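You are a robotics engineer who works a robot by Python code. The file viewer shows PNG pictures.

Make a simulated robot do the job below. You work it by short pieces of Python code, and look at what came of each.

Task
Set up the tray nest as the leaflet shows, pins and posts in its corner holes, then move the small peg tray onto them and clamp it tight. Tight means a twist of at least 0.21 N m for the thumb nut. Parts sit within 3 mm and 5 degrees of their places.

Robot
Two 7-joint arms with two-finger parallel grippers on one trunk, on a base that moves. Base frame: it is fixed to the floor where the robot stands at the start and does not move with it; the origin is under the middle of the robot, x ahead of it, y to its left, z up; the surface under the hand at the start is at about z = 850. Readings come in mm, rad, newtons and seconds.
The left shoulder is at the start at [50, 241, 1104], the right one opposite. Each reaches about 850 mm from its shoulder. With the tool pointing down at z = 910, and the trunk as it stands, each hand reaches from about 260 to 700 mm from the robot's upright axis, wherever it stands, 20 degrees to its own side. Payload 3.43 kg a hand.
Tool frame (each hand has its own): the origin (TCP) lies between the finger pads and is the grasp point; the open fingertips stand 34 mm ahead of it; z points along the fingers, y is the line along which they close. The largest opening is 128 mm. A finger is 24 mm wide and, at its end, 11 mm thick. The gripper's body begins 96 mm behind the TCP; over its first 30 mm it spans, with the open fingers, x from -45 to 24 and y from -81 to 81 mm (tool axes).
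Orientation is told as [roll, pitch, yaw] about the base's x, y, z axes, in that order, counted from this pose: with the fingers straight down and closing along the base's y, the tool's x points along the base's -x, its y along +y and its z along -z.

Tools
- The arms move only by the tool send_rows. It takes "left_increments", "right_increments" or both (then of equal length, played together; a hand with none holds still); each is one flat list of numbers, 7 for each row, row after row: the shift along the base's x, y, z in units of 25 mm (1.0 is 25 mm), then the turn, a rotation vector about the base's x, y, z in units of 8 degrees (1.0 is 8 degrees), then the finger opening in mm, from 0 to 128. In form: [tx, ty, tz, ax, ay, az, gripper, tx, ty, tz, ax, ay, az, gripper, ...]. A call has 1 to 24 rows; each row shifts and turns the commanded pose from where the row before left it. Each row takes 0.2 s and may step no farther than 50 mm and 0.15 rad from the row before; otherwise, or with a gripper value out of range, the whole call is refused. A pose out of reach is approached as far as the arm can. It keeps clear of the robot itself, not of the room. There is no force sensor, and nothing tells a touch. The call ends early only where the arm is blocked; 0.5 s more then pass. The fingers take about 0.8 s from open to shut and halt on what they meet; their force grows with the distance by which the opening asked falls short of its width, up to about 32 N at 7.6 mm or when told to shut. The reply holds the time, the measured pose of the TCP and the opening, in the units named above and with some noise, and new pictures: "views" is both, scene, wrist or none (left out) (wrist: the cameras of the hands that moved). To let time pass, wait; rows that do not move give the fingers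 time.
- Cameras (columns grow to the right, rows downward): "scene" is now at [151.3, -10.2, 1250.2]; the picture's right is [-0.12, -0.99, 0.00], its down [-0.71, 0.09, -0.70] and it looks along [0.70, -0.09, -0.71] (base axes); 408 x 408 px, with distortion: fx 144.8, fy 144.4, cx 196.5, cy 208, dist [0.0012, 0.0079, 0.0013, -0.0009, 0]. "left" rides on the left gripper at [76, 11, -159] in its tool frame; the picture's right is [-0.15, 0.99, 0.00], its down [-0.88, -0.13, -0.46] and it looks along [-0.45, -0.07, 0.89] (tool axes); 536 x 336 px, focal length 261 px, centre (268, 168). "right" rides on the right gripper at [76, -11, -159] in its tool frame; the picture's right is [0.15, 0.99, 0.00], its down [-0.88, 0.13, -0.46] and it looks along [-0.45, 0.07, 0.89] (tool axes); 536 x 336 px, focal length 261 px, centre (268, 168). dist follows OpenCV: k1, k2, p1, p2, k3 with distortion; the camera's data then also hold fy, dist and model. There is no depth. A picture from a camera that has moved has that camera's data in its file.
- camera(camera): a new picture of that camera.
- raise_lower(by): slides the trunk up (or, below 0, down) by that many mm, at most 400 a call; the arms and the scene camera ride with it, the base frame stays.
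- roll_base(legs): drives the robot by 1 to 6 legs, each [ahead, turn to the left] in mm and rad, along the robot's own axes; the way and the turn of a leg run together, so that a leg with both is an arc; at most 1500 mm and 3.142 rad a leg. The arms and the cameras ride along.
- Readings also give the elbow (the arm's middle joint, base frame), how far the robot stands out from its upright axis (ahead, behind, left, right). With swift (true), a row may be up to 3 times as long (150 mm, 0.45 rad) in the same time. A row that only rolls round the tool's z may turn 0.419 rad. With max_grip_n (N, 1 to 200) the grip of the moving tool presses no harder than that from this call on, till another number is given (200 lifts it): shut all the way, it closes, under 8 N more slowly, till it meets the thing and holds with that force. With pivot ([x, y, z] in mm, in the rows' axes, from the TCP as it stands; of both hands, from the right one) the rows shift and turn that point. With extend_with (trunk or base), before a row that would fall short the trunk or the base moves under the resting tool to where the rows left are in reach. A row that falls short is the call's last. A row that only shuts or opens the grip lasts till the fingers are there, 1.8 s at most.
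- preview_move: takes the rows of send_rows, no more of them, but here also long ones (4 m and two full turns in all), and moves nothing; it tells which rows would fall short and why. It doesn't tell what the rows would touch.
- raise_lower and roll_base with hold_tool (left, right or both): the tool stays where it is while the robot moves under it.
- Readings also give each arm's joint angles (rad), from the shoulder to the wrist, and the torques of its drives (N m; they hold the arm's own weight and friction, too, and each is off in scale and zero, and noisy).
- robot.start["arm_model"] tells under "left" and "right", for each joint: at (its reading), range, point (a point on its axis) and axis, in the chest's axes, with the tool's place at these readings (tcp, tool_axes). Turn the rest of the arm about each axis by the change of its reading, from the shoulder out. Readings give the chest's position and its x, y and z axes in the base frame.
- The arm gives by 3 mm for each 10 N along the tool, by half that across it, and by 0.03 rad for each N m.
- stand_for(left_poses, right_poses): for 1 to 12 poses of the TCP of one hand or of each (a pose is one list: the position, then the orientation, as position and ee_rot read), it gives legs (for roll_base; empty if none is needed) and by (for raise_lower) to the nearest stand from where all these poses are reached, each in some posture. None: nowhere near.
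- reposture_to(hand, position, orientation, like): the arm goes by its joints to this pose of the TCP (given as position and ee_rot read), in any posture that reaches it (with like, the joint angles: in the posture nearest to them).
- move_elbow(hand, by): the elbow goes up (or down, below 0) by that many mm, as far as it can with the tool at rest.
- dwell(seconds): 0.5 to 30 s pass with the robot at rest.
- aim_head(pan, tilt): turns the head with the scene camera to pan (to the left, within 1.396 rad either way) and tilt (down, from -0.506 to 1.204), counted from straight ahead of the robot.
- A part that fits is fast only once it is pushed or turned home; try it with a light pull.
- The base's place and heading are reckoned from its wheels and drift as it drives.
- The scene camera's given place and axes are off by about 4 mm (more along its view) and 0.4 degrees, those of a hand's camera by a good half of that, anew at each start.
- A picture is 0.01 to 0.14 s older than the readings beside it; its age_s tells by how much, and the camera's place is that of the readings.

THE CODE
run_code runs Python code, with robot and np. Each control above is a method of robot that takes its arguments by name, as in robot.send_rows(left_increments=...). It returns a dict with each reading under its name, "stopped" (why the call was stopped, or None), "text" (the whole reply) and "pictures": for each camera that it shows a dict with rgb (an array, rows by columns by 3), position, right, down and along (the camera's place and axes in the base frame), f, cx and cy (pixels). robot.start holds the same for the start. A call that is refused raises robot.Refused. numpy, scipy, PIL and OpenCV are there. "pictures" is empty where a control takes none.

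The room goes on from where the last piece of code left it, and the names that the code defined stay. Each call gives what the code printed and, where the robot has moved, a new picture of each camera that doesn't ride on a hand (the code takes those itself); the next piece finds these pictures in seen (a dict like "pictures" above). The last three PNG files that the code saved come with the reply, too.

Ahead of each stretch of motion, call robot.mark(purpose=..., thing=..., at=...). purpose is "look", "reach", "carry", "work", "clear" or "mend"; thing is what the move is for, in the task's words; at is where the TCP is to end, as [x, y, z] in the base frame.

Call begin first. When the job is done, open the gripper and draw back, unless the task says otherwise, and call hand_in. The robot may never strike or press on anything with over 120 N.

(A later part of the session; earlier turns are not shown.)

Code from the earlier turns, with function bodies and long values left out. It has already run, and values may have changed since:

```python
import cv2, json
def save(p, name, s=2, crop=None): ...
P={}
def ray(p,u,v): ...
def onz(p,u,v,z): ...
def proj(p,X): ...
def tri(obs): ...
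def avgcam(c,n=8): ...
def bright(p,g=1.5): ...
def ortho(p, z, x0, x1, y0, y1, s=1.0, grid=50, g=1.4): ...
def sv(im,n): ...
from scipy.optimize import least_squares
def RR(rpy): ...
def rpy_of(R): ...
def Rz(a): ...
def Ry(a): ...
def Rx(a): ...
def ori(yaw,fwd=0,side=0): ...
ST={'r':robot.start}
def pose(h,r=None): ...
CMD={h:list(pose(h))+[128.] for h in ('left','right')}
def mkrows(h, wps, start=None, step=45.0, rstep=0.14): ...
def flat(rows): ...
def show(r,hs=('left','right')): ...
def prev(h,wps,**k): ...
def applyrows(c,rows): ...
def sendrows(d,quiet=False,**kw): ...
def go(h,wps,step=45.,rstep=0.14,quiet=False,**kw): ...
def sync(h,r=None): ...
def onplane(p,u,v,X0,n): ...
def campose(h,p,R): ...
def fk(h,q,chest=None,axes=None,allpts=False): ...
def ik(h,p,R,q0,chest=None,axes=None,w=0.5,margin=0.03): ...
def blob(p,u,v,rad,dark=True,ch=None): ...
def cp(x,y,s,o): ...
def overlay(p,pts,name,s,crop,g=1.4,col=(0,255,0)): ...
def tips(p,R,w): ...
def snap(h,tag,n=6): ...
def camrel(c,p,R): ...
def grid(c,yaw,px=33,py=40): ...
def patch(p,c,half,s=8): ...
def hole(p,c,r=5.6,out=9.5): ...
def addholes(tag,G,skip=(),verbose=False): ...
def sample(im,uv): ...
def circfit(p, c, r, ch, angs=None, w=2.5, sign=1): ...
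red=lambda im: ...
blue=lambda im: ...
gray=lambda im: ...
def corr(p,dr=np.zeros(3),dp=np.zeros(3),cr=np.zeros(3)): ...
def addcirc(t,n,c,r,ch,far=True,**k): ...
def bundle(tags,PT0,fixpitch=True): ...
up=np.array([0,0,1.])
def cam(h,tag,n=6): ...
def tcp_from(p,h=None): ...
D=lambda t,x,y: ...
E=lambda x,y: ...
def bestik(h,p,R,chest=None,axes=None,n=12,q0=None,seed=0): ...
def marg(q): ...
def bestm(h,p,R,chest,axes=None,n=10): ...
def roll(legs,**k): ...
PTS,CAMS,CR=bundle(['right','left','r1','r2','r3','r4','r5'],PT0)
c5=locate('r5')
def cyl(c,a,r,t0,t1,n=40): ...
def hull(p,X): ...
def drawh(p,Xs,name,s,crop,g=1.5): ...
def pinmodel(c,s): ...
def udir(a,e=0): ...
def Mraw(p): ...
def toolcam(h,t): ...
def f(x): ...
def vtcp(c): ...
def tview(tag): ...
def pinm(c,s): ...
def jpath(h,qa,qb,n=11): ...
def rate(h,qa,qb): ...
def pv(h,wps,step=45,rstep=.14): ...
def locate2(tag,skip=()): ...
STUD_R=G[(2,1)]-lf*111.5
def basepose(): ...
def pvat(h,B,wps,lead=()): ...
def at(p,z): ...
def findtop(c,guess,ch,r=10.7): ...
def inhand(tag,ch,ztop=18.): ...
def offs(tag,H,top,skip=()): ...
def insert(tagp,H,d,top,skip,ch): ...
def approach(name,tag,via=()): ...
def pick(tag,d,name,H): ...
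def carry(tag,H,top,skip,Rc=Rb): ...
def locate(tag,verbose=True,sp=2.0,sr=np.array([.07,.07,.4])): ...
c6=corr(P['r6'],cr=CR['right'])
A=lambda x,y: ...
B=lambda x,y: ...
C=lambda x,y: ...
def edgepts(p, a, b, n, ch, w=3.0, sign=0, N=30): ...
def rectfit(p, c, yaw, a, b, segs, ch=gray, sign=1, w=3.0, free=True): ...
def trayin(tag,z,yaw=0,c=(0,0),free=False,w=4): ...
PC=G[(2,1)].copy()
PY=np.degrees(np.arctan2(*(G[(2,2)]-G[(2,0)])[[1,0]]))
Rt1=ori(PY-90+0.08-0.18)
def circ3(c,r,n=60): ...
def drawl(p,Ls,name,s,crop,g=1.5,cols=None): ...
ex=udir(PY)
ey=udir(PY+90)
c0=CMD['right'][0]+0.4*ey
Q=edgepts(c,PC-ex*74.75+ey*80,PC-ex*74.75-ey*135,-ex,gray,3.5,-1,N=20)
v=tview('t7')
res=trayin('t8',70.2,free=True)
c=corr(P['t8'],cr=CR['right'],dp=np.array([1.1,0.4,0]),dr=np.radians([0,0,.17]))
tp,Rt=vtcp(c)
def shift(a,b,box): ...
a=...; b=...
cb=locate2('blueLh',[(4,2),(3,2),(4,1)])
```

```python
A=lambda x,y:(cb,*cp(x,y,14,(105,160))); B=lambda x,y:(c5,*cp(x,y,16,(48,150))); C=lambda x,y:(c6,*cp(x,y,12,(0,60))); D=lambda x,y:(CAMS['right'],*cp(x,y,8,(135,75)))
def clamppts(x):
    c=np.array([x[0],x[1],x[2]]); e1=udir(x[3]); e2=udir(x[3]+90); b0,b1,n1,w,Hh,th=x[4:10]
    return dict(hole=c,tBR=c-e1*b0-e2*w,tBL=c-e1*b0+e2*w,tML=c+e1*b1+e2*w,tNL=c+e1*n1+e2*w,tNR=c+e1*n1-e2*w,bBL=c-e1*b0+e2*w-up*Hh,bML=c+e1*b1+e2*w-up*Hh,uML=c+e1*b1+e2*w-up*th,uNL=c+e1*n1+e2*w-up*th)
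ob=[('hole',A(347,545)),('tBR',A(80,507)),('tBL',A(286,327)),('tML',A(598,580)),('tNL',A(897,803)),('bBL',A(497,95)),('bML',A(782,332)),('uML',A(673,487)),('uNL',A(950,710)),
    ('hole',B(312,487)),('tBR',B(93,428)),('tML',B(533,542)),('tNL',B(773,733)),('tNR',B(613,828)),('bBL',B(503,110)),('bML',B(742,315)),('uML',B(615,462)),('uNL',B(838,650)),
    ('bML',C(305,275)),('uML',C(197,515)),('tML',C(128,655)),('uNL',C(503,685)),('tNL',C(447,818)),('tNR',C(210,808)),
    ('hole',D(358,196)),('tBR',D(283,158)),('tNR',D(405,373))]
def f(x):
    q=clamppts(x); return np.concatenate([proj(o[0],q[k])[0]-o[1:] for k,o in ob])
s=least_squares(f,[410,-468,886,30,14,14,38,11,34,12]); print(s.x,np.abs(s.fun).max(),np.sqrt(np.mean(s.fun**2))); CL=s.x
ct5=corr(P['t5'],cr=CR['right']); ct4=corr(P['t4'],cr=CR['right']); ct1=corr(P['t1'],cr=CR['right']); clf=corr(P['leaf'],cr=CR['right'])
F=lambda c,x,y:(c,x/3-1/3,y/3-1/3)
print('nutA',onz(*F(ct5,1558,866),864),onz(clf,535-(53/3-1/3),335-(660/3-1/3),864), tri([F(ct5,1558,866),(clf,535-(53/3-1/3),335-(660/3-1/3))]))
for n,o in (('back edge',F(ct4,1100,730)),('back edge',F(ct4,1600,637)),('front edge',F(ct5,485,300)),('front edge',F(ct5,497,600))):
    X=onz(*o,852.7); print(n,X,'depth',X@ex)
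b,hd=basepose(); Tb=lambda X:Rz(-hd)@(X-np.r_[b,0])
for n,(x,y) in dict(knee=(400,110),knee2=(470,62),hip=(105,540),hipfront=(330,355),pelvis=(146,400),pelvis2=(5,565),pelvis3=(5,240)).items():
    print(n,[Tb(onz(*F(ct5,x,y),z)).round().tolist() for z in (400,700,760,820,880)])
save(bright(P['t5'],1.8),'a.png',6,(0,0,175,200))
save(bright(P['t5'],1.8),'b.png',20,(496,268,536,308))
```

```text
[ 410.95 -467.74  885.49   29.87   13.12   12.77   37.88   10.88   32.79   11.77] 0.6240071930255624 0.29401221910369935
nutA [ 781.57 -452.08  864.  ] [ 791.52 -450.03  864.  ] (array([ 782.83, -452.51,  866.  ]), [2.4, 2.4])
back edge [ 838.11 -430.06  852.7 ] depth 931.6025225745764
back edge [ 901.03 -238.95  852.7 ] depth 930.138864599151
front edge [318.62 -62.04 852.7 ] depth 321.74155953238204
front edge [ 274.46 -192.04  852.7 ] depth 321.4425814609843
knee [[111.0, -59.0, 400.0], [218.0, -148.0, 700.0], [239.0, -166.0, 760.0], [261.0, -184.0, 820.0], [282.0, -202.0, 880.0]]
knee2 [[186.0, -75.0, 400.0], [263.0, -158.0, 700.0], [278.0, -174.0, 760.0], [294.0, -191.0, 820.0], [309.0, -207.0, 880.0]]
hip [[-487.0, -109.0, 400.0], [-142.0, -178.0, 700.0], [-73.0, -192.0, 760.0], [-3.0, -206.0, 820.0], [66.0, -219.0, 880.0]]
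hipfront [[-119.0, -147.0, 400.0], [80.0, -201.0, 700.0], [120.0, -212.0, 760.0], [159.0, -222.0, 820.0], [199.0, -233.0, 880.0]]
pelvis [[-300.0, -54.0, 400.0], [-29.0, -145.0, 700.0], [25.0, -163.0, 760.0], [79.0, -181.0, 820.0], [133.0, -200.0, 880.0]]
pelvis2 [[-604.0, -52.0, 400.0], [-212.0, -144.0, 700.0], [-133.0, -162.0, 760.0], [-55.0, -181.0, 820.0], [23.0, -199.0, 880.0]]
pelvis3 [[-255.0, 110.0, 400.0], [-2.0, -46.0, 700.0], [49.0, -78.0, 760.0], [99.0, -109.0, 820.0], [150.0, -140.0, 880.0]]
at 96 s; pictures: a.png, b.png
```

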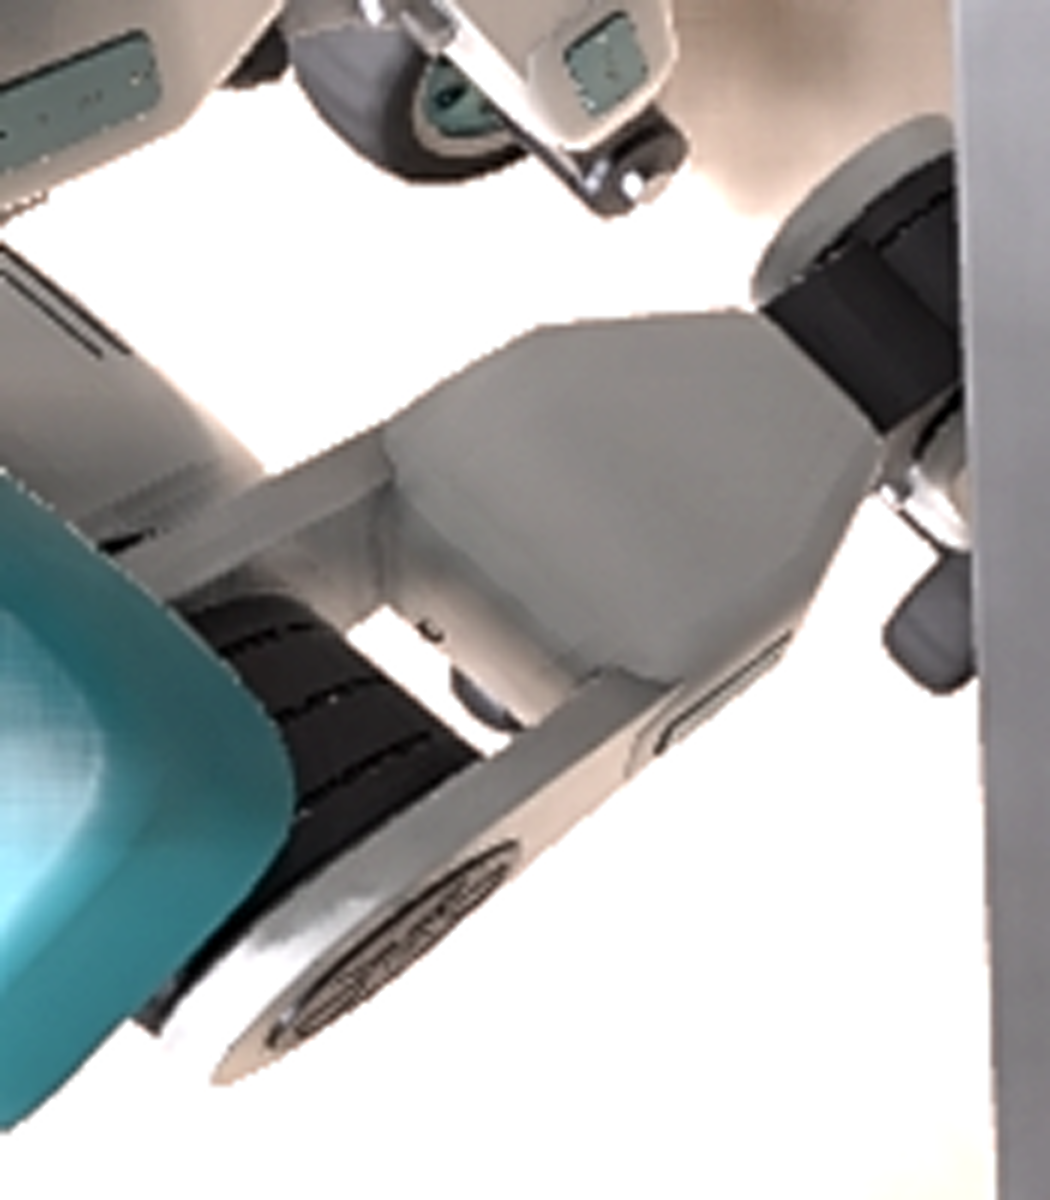

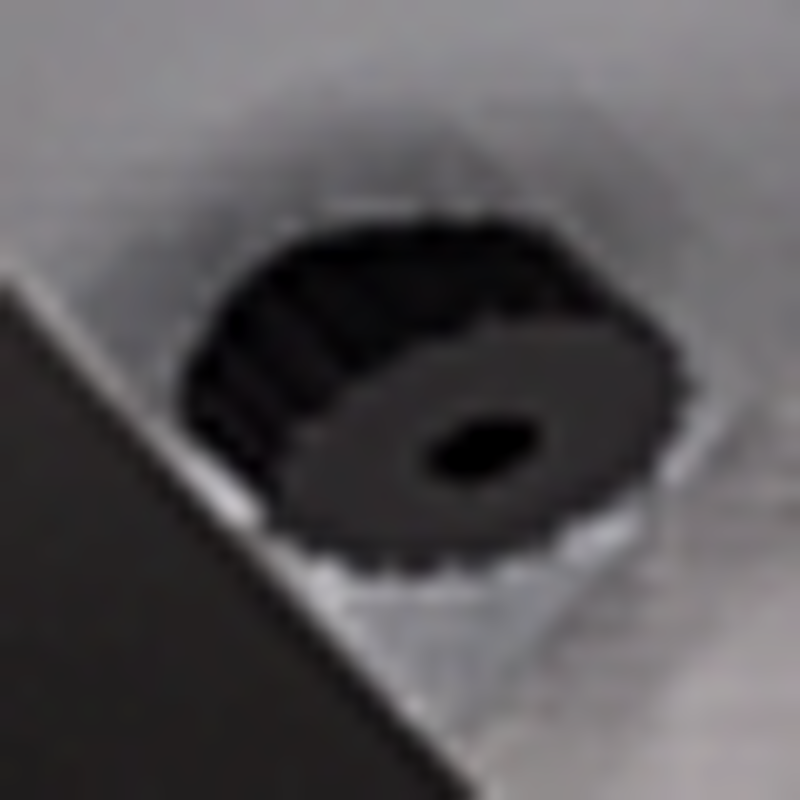

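```python
c0=CMD['right'][0].copy(); R=CMD['right'][1]
robot.mark(purpose="clear",thing="peg tray",at=(c0+up*50).tolist())
go('right',[(c0+up*3,R,34),(None,None,34),(c0+up*20,R,34),(c0+up*48,R,34)],quiet=True)
snap('right','t9')
Rk=ori(CL[3]-180); ck=np.array([CL[0],CL[1],0])
wps=[(at(c0+np.array([0,-40,0]),1015),ori(-113),36),(at(ck+np.array([0,30,0]),975),ori(-147),36),(at(ck,935),Rk,36)]
t=pv('right',wps+[(at(ck,895),Rk,36)]); print(t); assert 'every' in t
robot.mark(purpose="reach",thing="near clamp",at=at(ck,897).tolist())
go('right',wps)
c=cam('right','k1'); print(vtcp(c)[0]); save(bright(c,1.3),'a.png',3)
save(bright(P['t9'],1.3),'b.png',3)
```

```text
every row is in reach
t 99.4 stopped None base [-18.7, 38.4, 0.516] chest [-19.1, 37.3, 1101.8]
right pos [ 411.  -468.1  934.8] rot [  -0.17   -0.06 -150.11] w 35.4 | err [ 0.05 -0.36 -0.2 ] [0.12 0.14 0.02]
   q [0.906, 2.354, -1.255, 1.733, -1.141, 1.333, -0.604] tq [-1.67, 6.12, 5.06, -2.57, -0.03, -0.07, -0.09] elb [122.2, -427.3, 1233.3]
[ 411.62 -467.31  938.23]
at 99 s; pictures: scene, a.png, b.png
```

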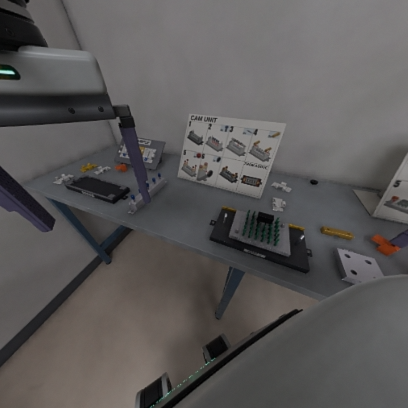

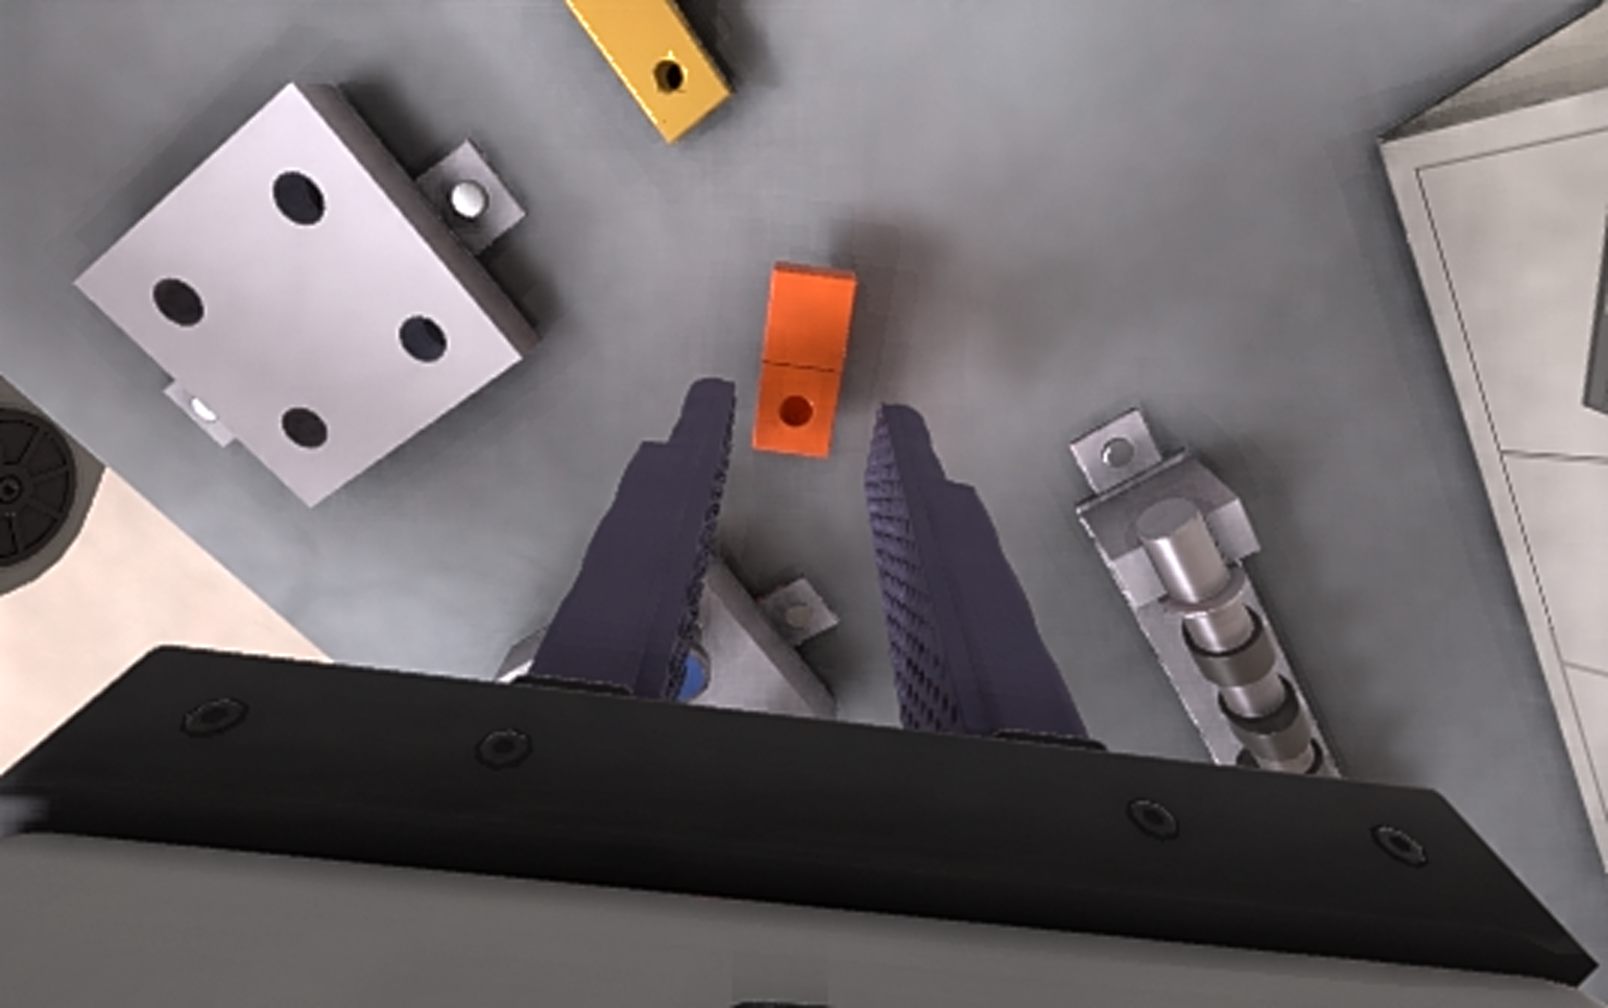

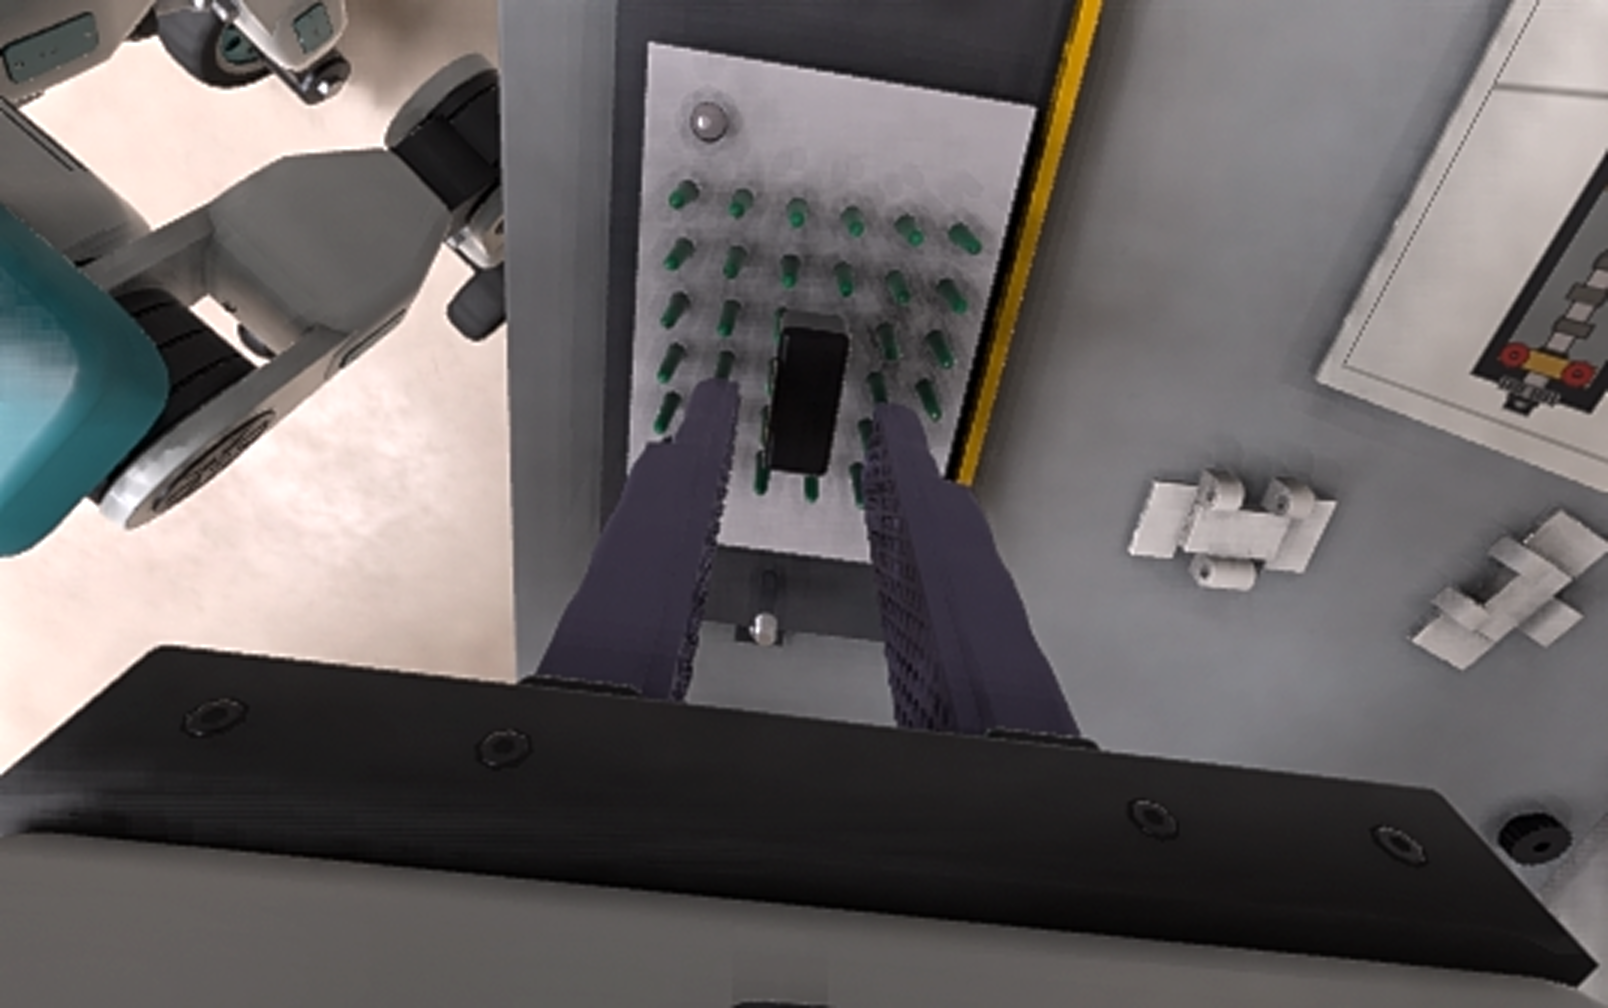

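```python
orange=lambda im:im[...,0]-im[...,2]
def clampfit(v,c,yaw,sides=(16,36),back=True):
    # v: camera; c: hole centre guess on the top face; yaw: nose direction in v's frame
    h=hole(v,c,4.5,7.8); c=h[0]
    r=rectfit(v,c,yaw,13,11,[('+y',)+tuple(sides),('-y',)+tuple(sides)]+([('-x',-8,8)] if back else []),ch=orange,w=3,free=True)
    print('hole',h[:2],'rect',r); return c,r[1],r
c=corr(P['k1'],cr=CR['right']); hc,ky,_=clampfit(c,at(ck,885.6),29.9,(-10,36)); tp,Rt=vtcp(c); print(np.degrees(rpy_of(Rt)))
Rk=ori(-150.1+(ky-180-np.degrees(rpy_of(Rt))[2]))
c0=CMD['right'][0]+at(hc,897.6)-tp
go('right',[(c0+up*20,Rk,36),(c0,Rk,36,2)],quiet=True)
snap('right','k2'); t,_,_=clampfit(tview('k2'),np.array([0,0,12.]),0,(-10,36))
c0=c0+Rk@np.array([t[0]*.7,t[1],0])
go('right',[(c0,Rk,26),(c0,Rk,0),(c0,Rk,0)],quiet=True); print(ST['r']['right_width'])
snap('right','k3'); t,_,_=clampfit(tview('k3'),np.array([0,0,12.]),0)
robot.mark(purpose="carry",thing="near clamp onto the right stud",at=at(STUD_R,916).tolist())
go('right',[(c0+up*6,Rk,0),(c0+up*25,Rk,0)])
snap('right','k4'); t,_,_=clampfit(tview('k4'),np.array([0,0,12.]),0)
overlay(tview('k4'),[],'a.png',9,(200,65,330,195),1.3)
```

```text
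hole (array([ 409.18, -466.14,  885.6 ]), np.float32(9.056823)) rect (array([ 409.23, -466.27,  885.6 ]), np.float64(30.3), np.float64(13.0), np.float64(11.03), 0.1)
[  -0.31   -0.14 -150.13]
hole (array([-0.78,  1.61, 12.  ]), np.float32(8.9415)) rect (array([-0.66,  1.71, 12.  ]), np.float64(0.15), np.float64(13.0), np.float64(11.03), 0.05)
21.2
hole (array([ 0.01, -1.3 , 12.  ]), np.float32(9.846074)) rect (array([ 0.16, -0.13, 12.  ]), np.float64(0.12), np.float64(13.0), np.float64(11.09), 0.04)
t 102.1 stopped None base [-18.7, 38.4, 0.516] chest [-18.6, 37.5, 1104.9]
right pos [ 409.8 -467.4  920.3] rot [  -0.17   -0.11 -149.6 ] w 21.2 | err [0.95 0.84 0.93] [0.09 0.19 0.07]
   q [0.932, 2.344, -1.302, 1.754, -1.171, 1.302, -0.597] tq [-1.64, 5.48, 4.63, -2.98, 0.09, 0.0, -0.12] elb [121.7, -430.8, 1227.5]
hole (array([ 0.25, -2.45, 12.  ]), np.float32(10.94495)) rect (array([ 0.14, -0.11, 12.  ]), np.float64(0.02), np.float64(13.0), np.float64(11.02), 0.05)
at 102 s; pictures: scene, a.png
```

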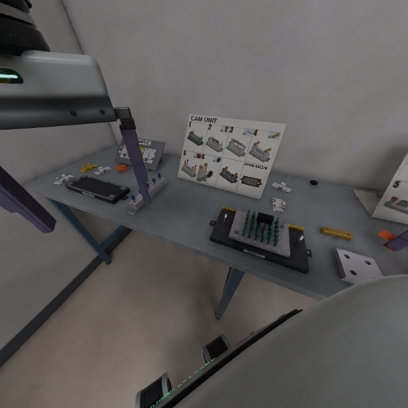

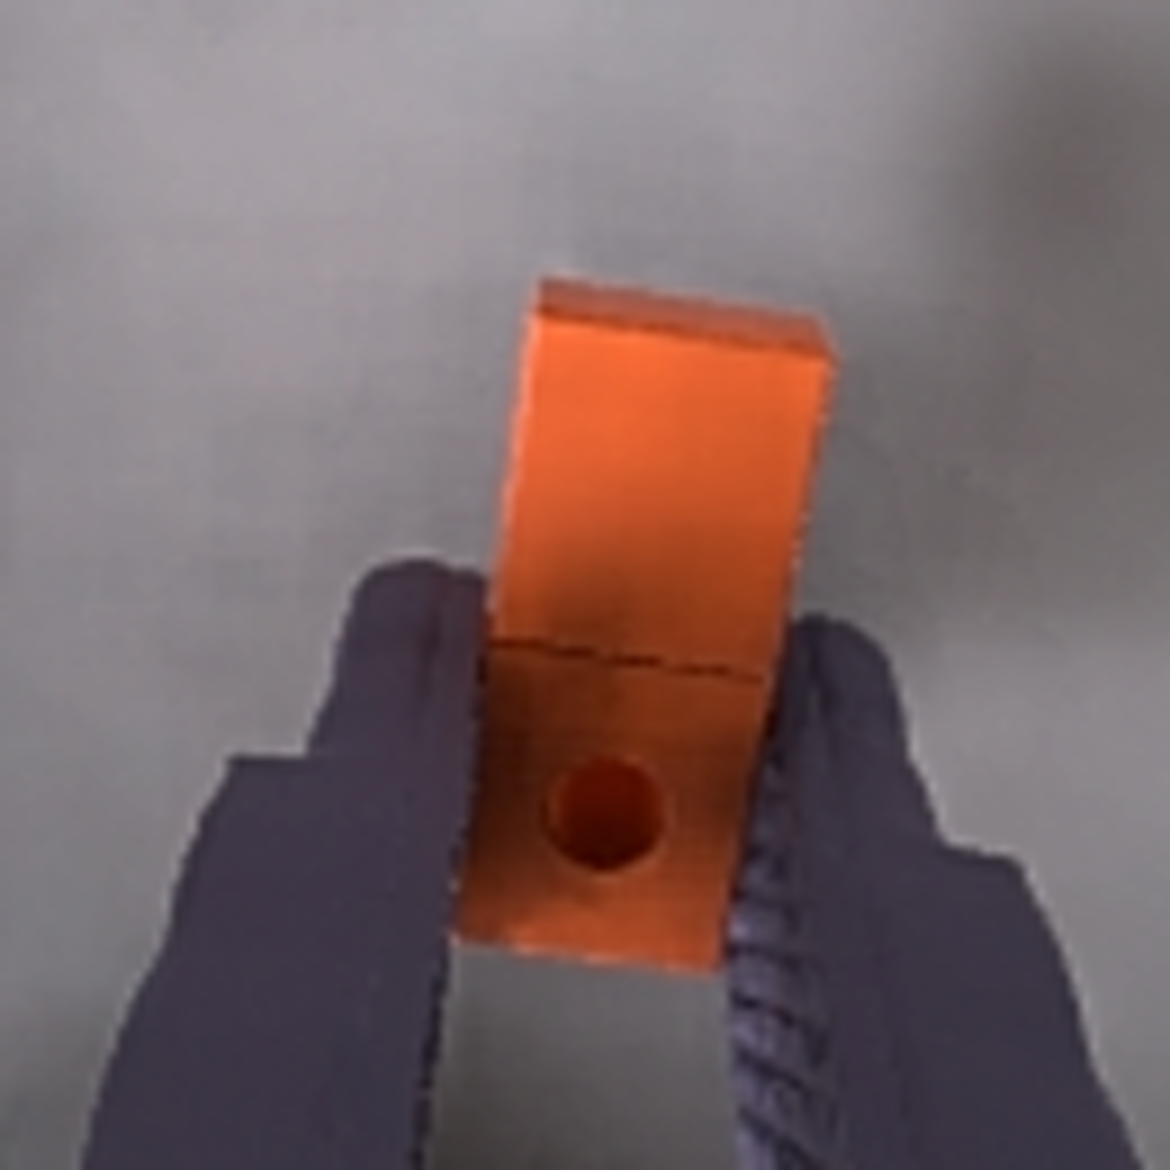

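```python
SV={}
for t,sk in (('r4',[(4,2),(4,1)]),('r10',[(4,2),(4,1)]),('r3',[]),('blueRo',[(4,2),(0,0),(0,2),(4,0)]),('blueLo',[(4,2),(0,0),(0,2)]),('r21',[(4,2)]),('r30',[(4,2),(0,0),(0,2),(4,0)])):
    SV[t]=locate2(t,sk) if t!='r3' else CAMS['r3']
def studviews(s,hh,r=4.):
    ims=[]
    for t,sg in (('r4',-1),('r10',-1),('r3',-1),('blueRo',-1),('r4',1),('blueLo',1),('r21',1),('blueRo',1)):
        X=PC+sg*ey*s; u,v=np.round(proj(SV[t],X+up*(hh-6))[0]).astype(int)
        ims.append(drawl(SV[t],[circ3(X+up*hh,r),circ3(X+up*(hh-12),r)],None,14,(u-14,v-14,u+14,v+14),1.3))
    sv(np.vstack([np.hstack(ims[:4]),np.hstack(ims[4:])]),'a.png')
studviews(112,44)
```

```text
locate r4 13 [-0.69 -0.06  0.3   0.01 -0.02  0.04] rms 0.33
locate r10 12 [ 1.49 -0.08 -0.03  0.01 -0.03  0.  ] rms 0.31
locate blueRo 5 [ 1.89  0.42 -0.29  0.01 -0.    0.09] rms 0.3
locate blueLo 9 [ 2.02 -0.63 -1.32  0.02  0.    0.22] rms 0.48
locate r21 12 [ 0.93  0.16  0.24 -0.   -0.02  0.15] rms 0.39
locate r30 5 [ 1.05  0.01  0.   -0.01 -0.01  0.16] rms 0.3
at 102 s; pictures: a.png
```

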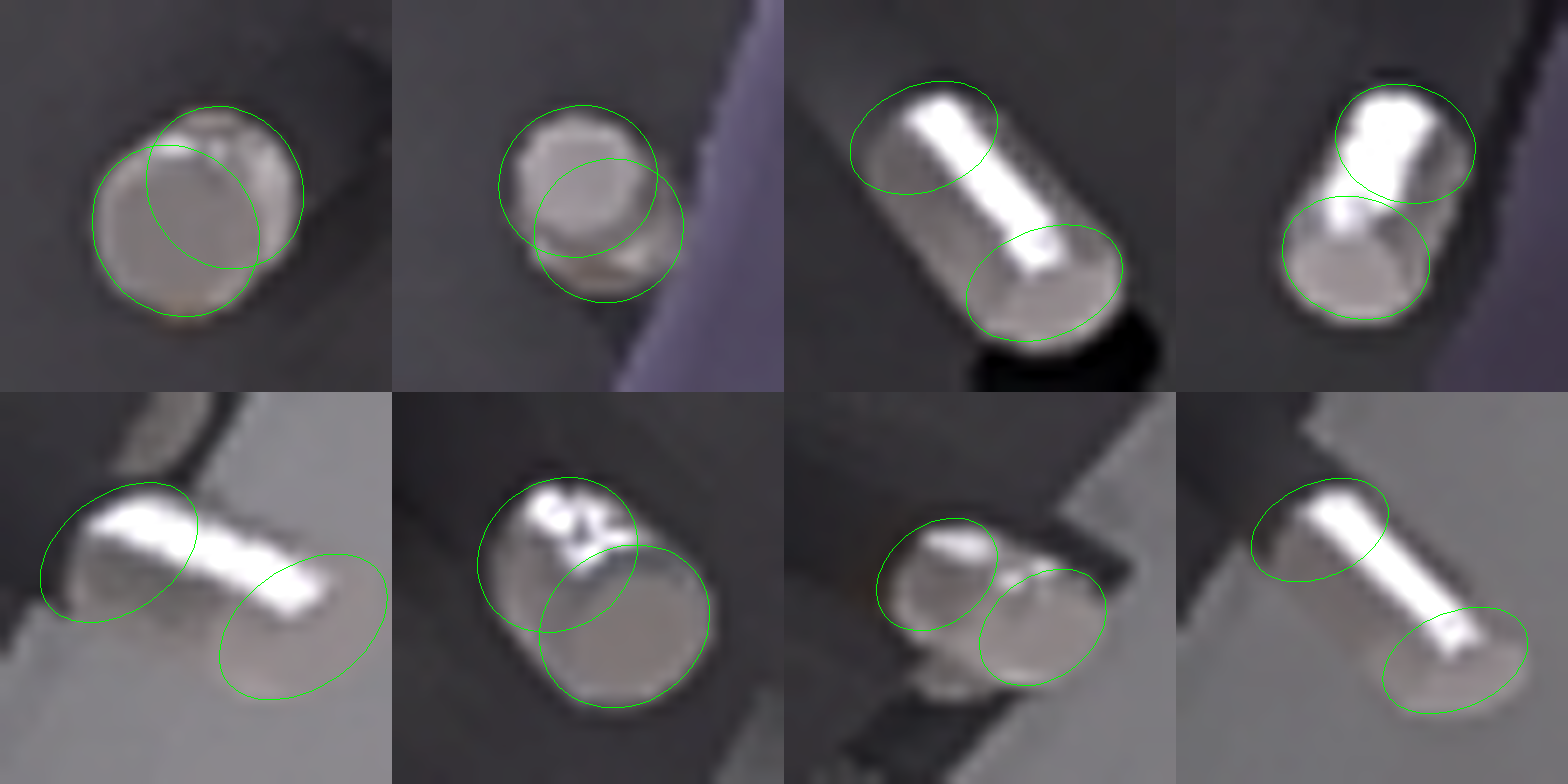

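```python
STUD_R=PC-ey*112; STUD_L=PC+ey*112
Rk1=ori(PY-90-0.15)
c0=CMD['right'][0].copy(); h=at(STUD_R,965.5)+np.array([-.6,-1.2,0])
wps=[(at(c0+np.array([0,15,0]),965),ori(-146),0),(at(h+np.array([2,-30,0]),985),ori(-112),0),(h+up*10,Rk1,0),(h,Rk1,0)]
t=pv('right',wps+[(h-up*52,Rk1,0)]); print(t); assert 'every' in t
go('right',wps,step=38)
snap('right','k5'); t,_,r5_=clampfit(tview('k5'),np.array([0,0,12.]),0)
save(bright(P['k5'],1.4),'a.png',3)
```

```text
every row is in reach
t 104.6 stopped None base [-18.7, 38.4, 0.516] chest [-20.3, 38.6, 1104.4]
right pos [ 399.  -203.2  964.8] rot [  -0.34    0.11 -108.63] w 21.2 | err [ 0.09 -0.27 -0.7 ] [0.22 0.29 0.16]
   q [0.712, 2.129, -0.585, 2.321, -1.124, 1.436, -0.354] tq [2.48, 5.03, 4.18, -3.2, 0.0, 0.07, -0.14] elb [197.9, -425.0, 1233.7]
Traceback (most recent call last):
  File "code73", line 8, in <module>
    snap('right','k5'); t,_,r5_=clampfit(tview('k5'),np.array([0,0,12.]),0)
                                ~~~~~~~~^^^^^^^^^^^^^^^^^^^^^^^^^^^^^^^^^^^
  File "code71", line 5, in clampfit
    h=hole(v,c,4.5,7.8); c=h[0]
                           ~^^^
TypeError: 'NoneType' object is not subscriptable
at 105 s; pictures: scene
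```

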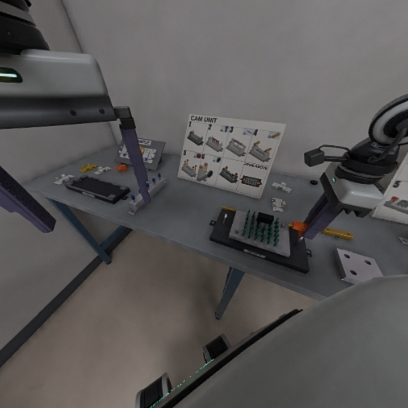

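```python
def clampin(tag,z=12.,yaw=0):
    r=rectfit(tview(tag),(0,0,z),yaw,13,11,[('+y',16,36),('-y',16,36),('-x',-8,8)],ch=orange,w=3,free=False) ; print('clamp in hand',r); return r
def locedges(tag,edges,dp0=(1.1,.4,0),yaw0=.17,w=3.5,verbose=True,sp=2.):
    # edges: (a,b,n,sign,sigma) in the visual world
    h=P[tag]['hand']; x=np.r_[dp0,0,0,yaw0]; x0=x.copy()
    for it in range(2):
        c=corr(P[tag],np.radians(x[3:]),x[:3],CR[h]); U=[]
        for a,b,n,sg,sig in edges:
            Q=edgepts(c,a,b,n,gray,w if it==0 else 2.,sg,N=20); U.append(proj(c,Q))
        def f(x):
            c=corr(P[tag],np.radians(x[3:]),x[:3],CR[h]); r=[(x[:3]-x0[:3])/[sp,sp,.8],(x[3:]-x0[3:])/[.07,.07,.3]]
            for (a,b,n,sg,sig),uv in zip(edges,U):
                r.append(np.array([(onz(c,u,v,a[2])-a)@n for u,v in uv])/sig/3)
            return np.concatenate(r)
        s=least_squares(f,x,loss='soft_l1',f_scale=.5); x=s.x
    if verbose: print('locedges',tag,x,[round(float(np.median(s.fun[6+20*i:26+20*i])*3*e[4]),2) for i,e in enumerate(edges)])
    c=corr(P[tag],np.radians(x[3:]),x[:3],CR[h]); c['raw']=P[tag]; return c
def PP(a,b,z=0): return PC+ex*a+ey*b+up*z
r5_=clampin('k5')
c=corr(P['k5'],cr=CR['right'],dp=np.array([1.1,.4,0]))
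EDG_R=[(PP(-74.75,-30),PP(-74.75,-135),-ex,-1,.15),(PP(-70,-139.7),PP(-45,-139.7),-ey,-1,.15),(PP(48,-139.7),PP(68,-139.7),-ey,-1,.15),(PP(-55,-85,22),PP(-30,-85,22),-ey,1,.3),(PP(32,-85,22),PP(55,-85,22),-ey,1,.3),(PP(-60.1,-25,22),PP(-60.1,-80,22),-ex,1,.3),(PP(60.1,-25,22),PP(60.1,-80,22),ex,1,.3)]
drawl(c,[np.array(e[:2]) for e in EDG_R],'a.png',4,(100,0,440,240),1.5)
c=locedges('k5',EDG_R); tp,Rt=vtcp(c)
foot=tp+Rt@(r5_[0]+[0,0,33]); d=STUD_R+up*45-foot; print(tp,CMD['right'][0],np.degrees(rpy_of(Rt)),'d',d)
```

```text
clamp in hand (array([ 0.46, -0.3 , 12.  ]), np.float64(0.27), 13, 11, 0.14)
locedges k5 [ 2.19  1.05  1.52 -0.22 -0.01  0.04] [-0.03, -0.03, -0.08, 0.24, 0.15, 0.02, 0.04]
[ 400.66 -200.68  968.48] [ 398.91 -202.93  965.5 ] [  -0.25   -0.16 -108.44] d [-0.79 -1.52 -5.62]
at 105 s; pictures: a.png
```

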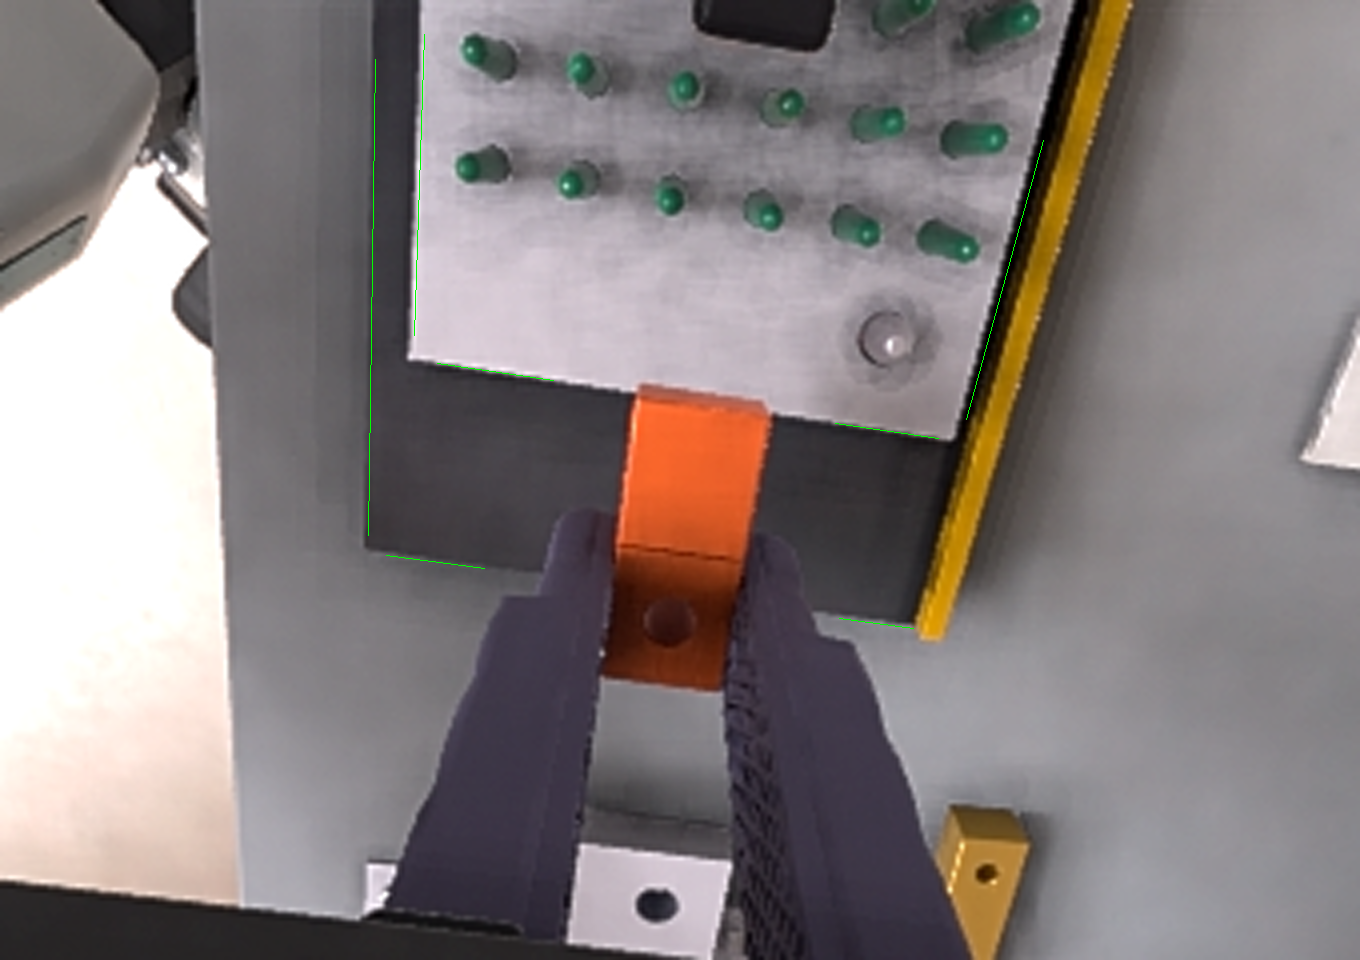

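```python
r5_=(np.array([0.2,-0.15,12.]),)
c=locedges('k5',EDG_R[:3]); tp,Rt=vtcp(c)
foot=tp+Rt@(r5_[0]+[0,0,33]); d1=STUD_R+up*45-foot; print(np.degrees(rpy_of(Rt)),'d',d1,d1@ex,d1@ey)
EDG_R2=EDG_R[:3]+[e[:4]+(.6,) for e in EDG_R[3:]]
c=locedges('k5',EDG_R2); tp,Rt=vtcp(c)
foot=tp+Rt@(r5_[0]+[0,0,33]); d=STUD_R+up*45-foot; print(np.degrees(rpy_of(Rt)),'d',d,d@ex,d@ey)
d=(d+d1)/2
c0=CMD['right'][0]+np.array([d[0],d[1],0]); zt=c0[2]+d[2]
go('right',[(at(c0,zt+2),Rk1,0),(at(c0,zt-5),Rk1,0,3)])
snap('right','k6'); clampin('k6'); c=locedges('k6',EDG_R2); tp,Rt=vtcp(c)
foot=tp+Rt@(r5_[0]+[0,0,33]); print('d',STUD_R+up*45-foot)
```

```text
locedges k5 [ 1.53 -0.64 -0.01 -0.   -0.01  0.  ] [-0.03, 0.07, 0.0]
[  -0.31    0.06 -108.48] d [-0.17 -0.33 -3.8 ] -0.05253786445066645 -0.3664228718562284
locedges k5 [ 2.12 -0.01  1.49 -0.03 -0.01  0.01] [-0.05, 0.02, -0.07, 0.43, 0.37, -0.02, 0.07]
[  -0.31    0.03 -108.46] d [-0.76 -0.88 -5.34] -0.43614131684022117 -1.072175075787734
t 105.6 stopped None base [-18.7, 38.4, 0.516] chest [-20.3, 38.6, 1104.4]
right pos [ 398.2 -204.2  956.4] rot [  -0.34    0.11 -108.63] w 21.2 | err [-0.25 -0.67  0.47] [0.22 0.29 0.16]
   q [0.714, 2.131, -0.618, 2.332, -1.145, 1.41, -0.356] tq [1.95, 4.96, 4.1, -2.97, 0.01, -0.03, -0.07] elb [200.5, -423.8, 1232.0]
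clamp in hand (array([ 0.41, -0.27, 12.  ]), np.float64(0.23), 13, 11, 0.14)
locedges k6 [ 2.13  0.36  0.64 -0.02 -0.    0.12] [0.0, -0.03, -0.05, 0.29, 0.3, 0.07, 0.05]
d [-0.42  0.4   3.36]
at 106 s; pictures: scene
```

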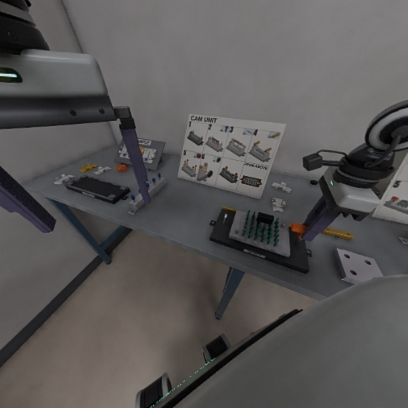

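```python
c0=CMD['right'][0]+np.array([-.25,.25,0])
go('right',[(c0-up*7,Rk1,0,2)])
snap('right','k7'); clampin('k7'); c=locedges('k7',EDG_R2); tp,Rt=vtcp(c)
foot=tp+Rt@(r5_[0]+[0,0,33]); d=STUD_R+up*45-foot; print('d',d)
if d[2]>9:
    go('right',[(c0-up*7-up*(44-d[2]-4)+np.array([d[0],d[1],0])*.5,Rk1,0,6),(c0-up*7-up*(44-d[2]+2)+np.array([d[0],d[1],0])*.5,Rk1,0,2)])
    snap('right','k8'); clampin('k8'); c=locedges('k8',EDG_R2); tp,Rt=vtcp(c)
    foot=tp+Rt@(r5_[0]+[0,0,33]); d=STUD_R+up*45-foot; print('d',d,np.degrees(rpy_of(Rt)))
    save(bright(P['k8'],1.4),'a.png',3)
```

```text
t 106.3 stopped None base [-18.7, 38.4, 0.516] chest [-20.2, 38.6, 1104.4]
right pos [ 398.8 -203.   948.6] rot [  -0.34    0.   -108.63] w 21.2 | err [ 0.6   0.28 -0.33] [0.11 0.33 0.16]
   q [0.705, 2.122, -0.634, 2.34, -1.166, 1.393, -0.346] tq [2.26, 5.18, 4.13, -2.61, 0.03, -0.07, -0.08] elb [200.7, -423.3, 1228.9]
clamp in hand (array([ 0.46, -0.25, 12.  ]), np.float64(0.22), 13, 11, 0.15)
locedges k7 [ 2.54  0.02 -0.03 -0.02 -0.01  0.15] [0.03, -0.02, -0.02, 0.27, 0.28, 0.08, 0.2]
d [-0.6  -0.58 10.46]
t 108.2 stopped None base [-18.7, 38.4, 0.516] chest [-20.4, 38.6, 1104.5]
right pos [ 398.1 -204.   913.7] rot [  -0.29    0.   -108.63] w 21.2 | err [ 0.2  -0.43  0.31] [0.09 0.27 0.16]
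   q [0.677, 2.105, -0.737, 2.372, -1.265, 1.293, -0.323] tq [1.81, 5.34, 3.36, -1.66, 0.06, -0.06, -0.07] elb [208.8, -424.5, 1228.8]
clamp in hand (array([ 0.29, -0.38, 12.  ]), np.float64(0.54), 13, 11, 0.15)
locedges k8 [ 2.3  -0.24  0.34 -0.02 -0.01  0.09] [0.01, -0.02, -0.04, 0.33, 0.35, 0.01, 0.1]
d [ 0.59  0.41 45.03] [  -0.3    -0.03 -108.38]
at 108 s; pictures: scene, a.png
```

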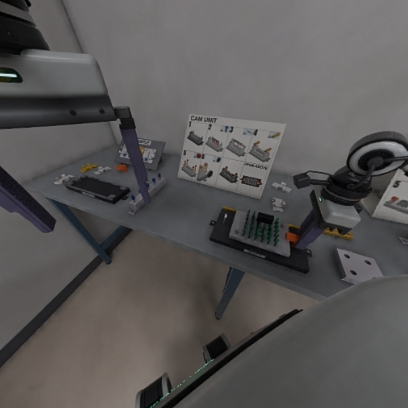

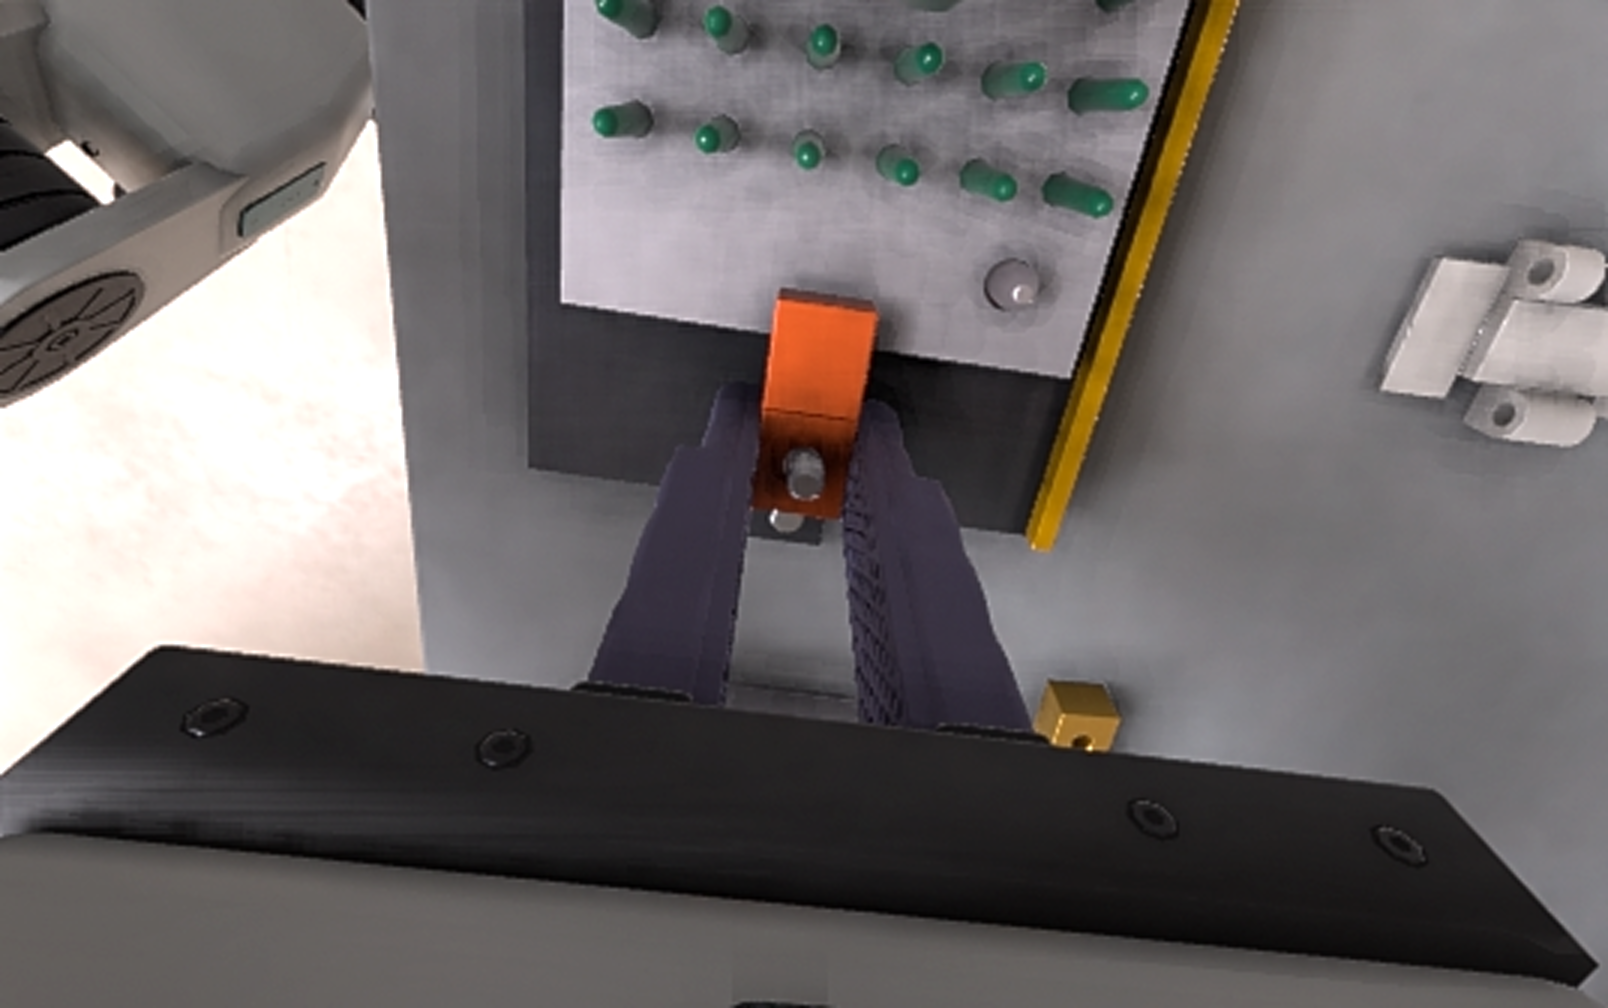

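```python
c0=CMD['right'][0].copy(); R=CMD['right'][1]
robot.mark(purpose="clear",thing="right clamp",at=(c0+up*80).tolist())
go('right',[(c0+up*1,R,34),(None,None,34),(c0+up*18,R,34),(c0+up*95,R,36)])
snap('right','k9'); save(bright(P['k9'],1.4),'a.png',3)
P['s7']=avgcam('scene',12); save(bright(P['s7'],1.7),'b.png',12,(70,130,180,210))
S=P['s7']
print(onz(S,122,167.5,870),onz(P['s2'],110+742/7-.43,130+385/7-.43,870),onz(P['scene'],190/3-.33,519/3-.33,870))
save(bright(P['scene'],1.7),'c.png',20,(45,155,85,190))
```

```text
t 109.9 stopped None base [-18.7, 38.4, 0.516] chest [-20.3, 38.6, 1104.4]
right pos [ 397.9 -202.7 1009.6] rot [   0.11    0.23 -108.52] w 38.5 | err [0.   0.87 1.21] [ 0.18 -0.18  0.27]
   q [0.724, 2.15, -0.447, 2.262, -1.019, 1.557, -0.37] tq [2.48, 5.26, 3.93, -3.39, 0.16, -0.03, -0.12] elb [190.7, -424.0, 1235.6]
[840.6 542.  870. ] [838.58 547.69 870.  ] [844.1  552.45 870.  ]
at 110 s; pictures: scene, a.png, b.png, c.png
```

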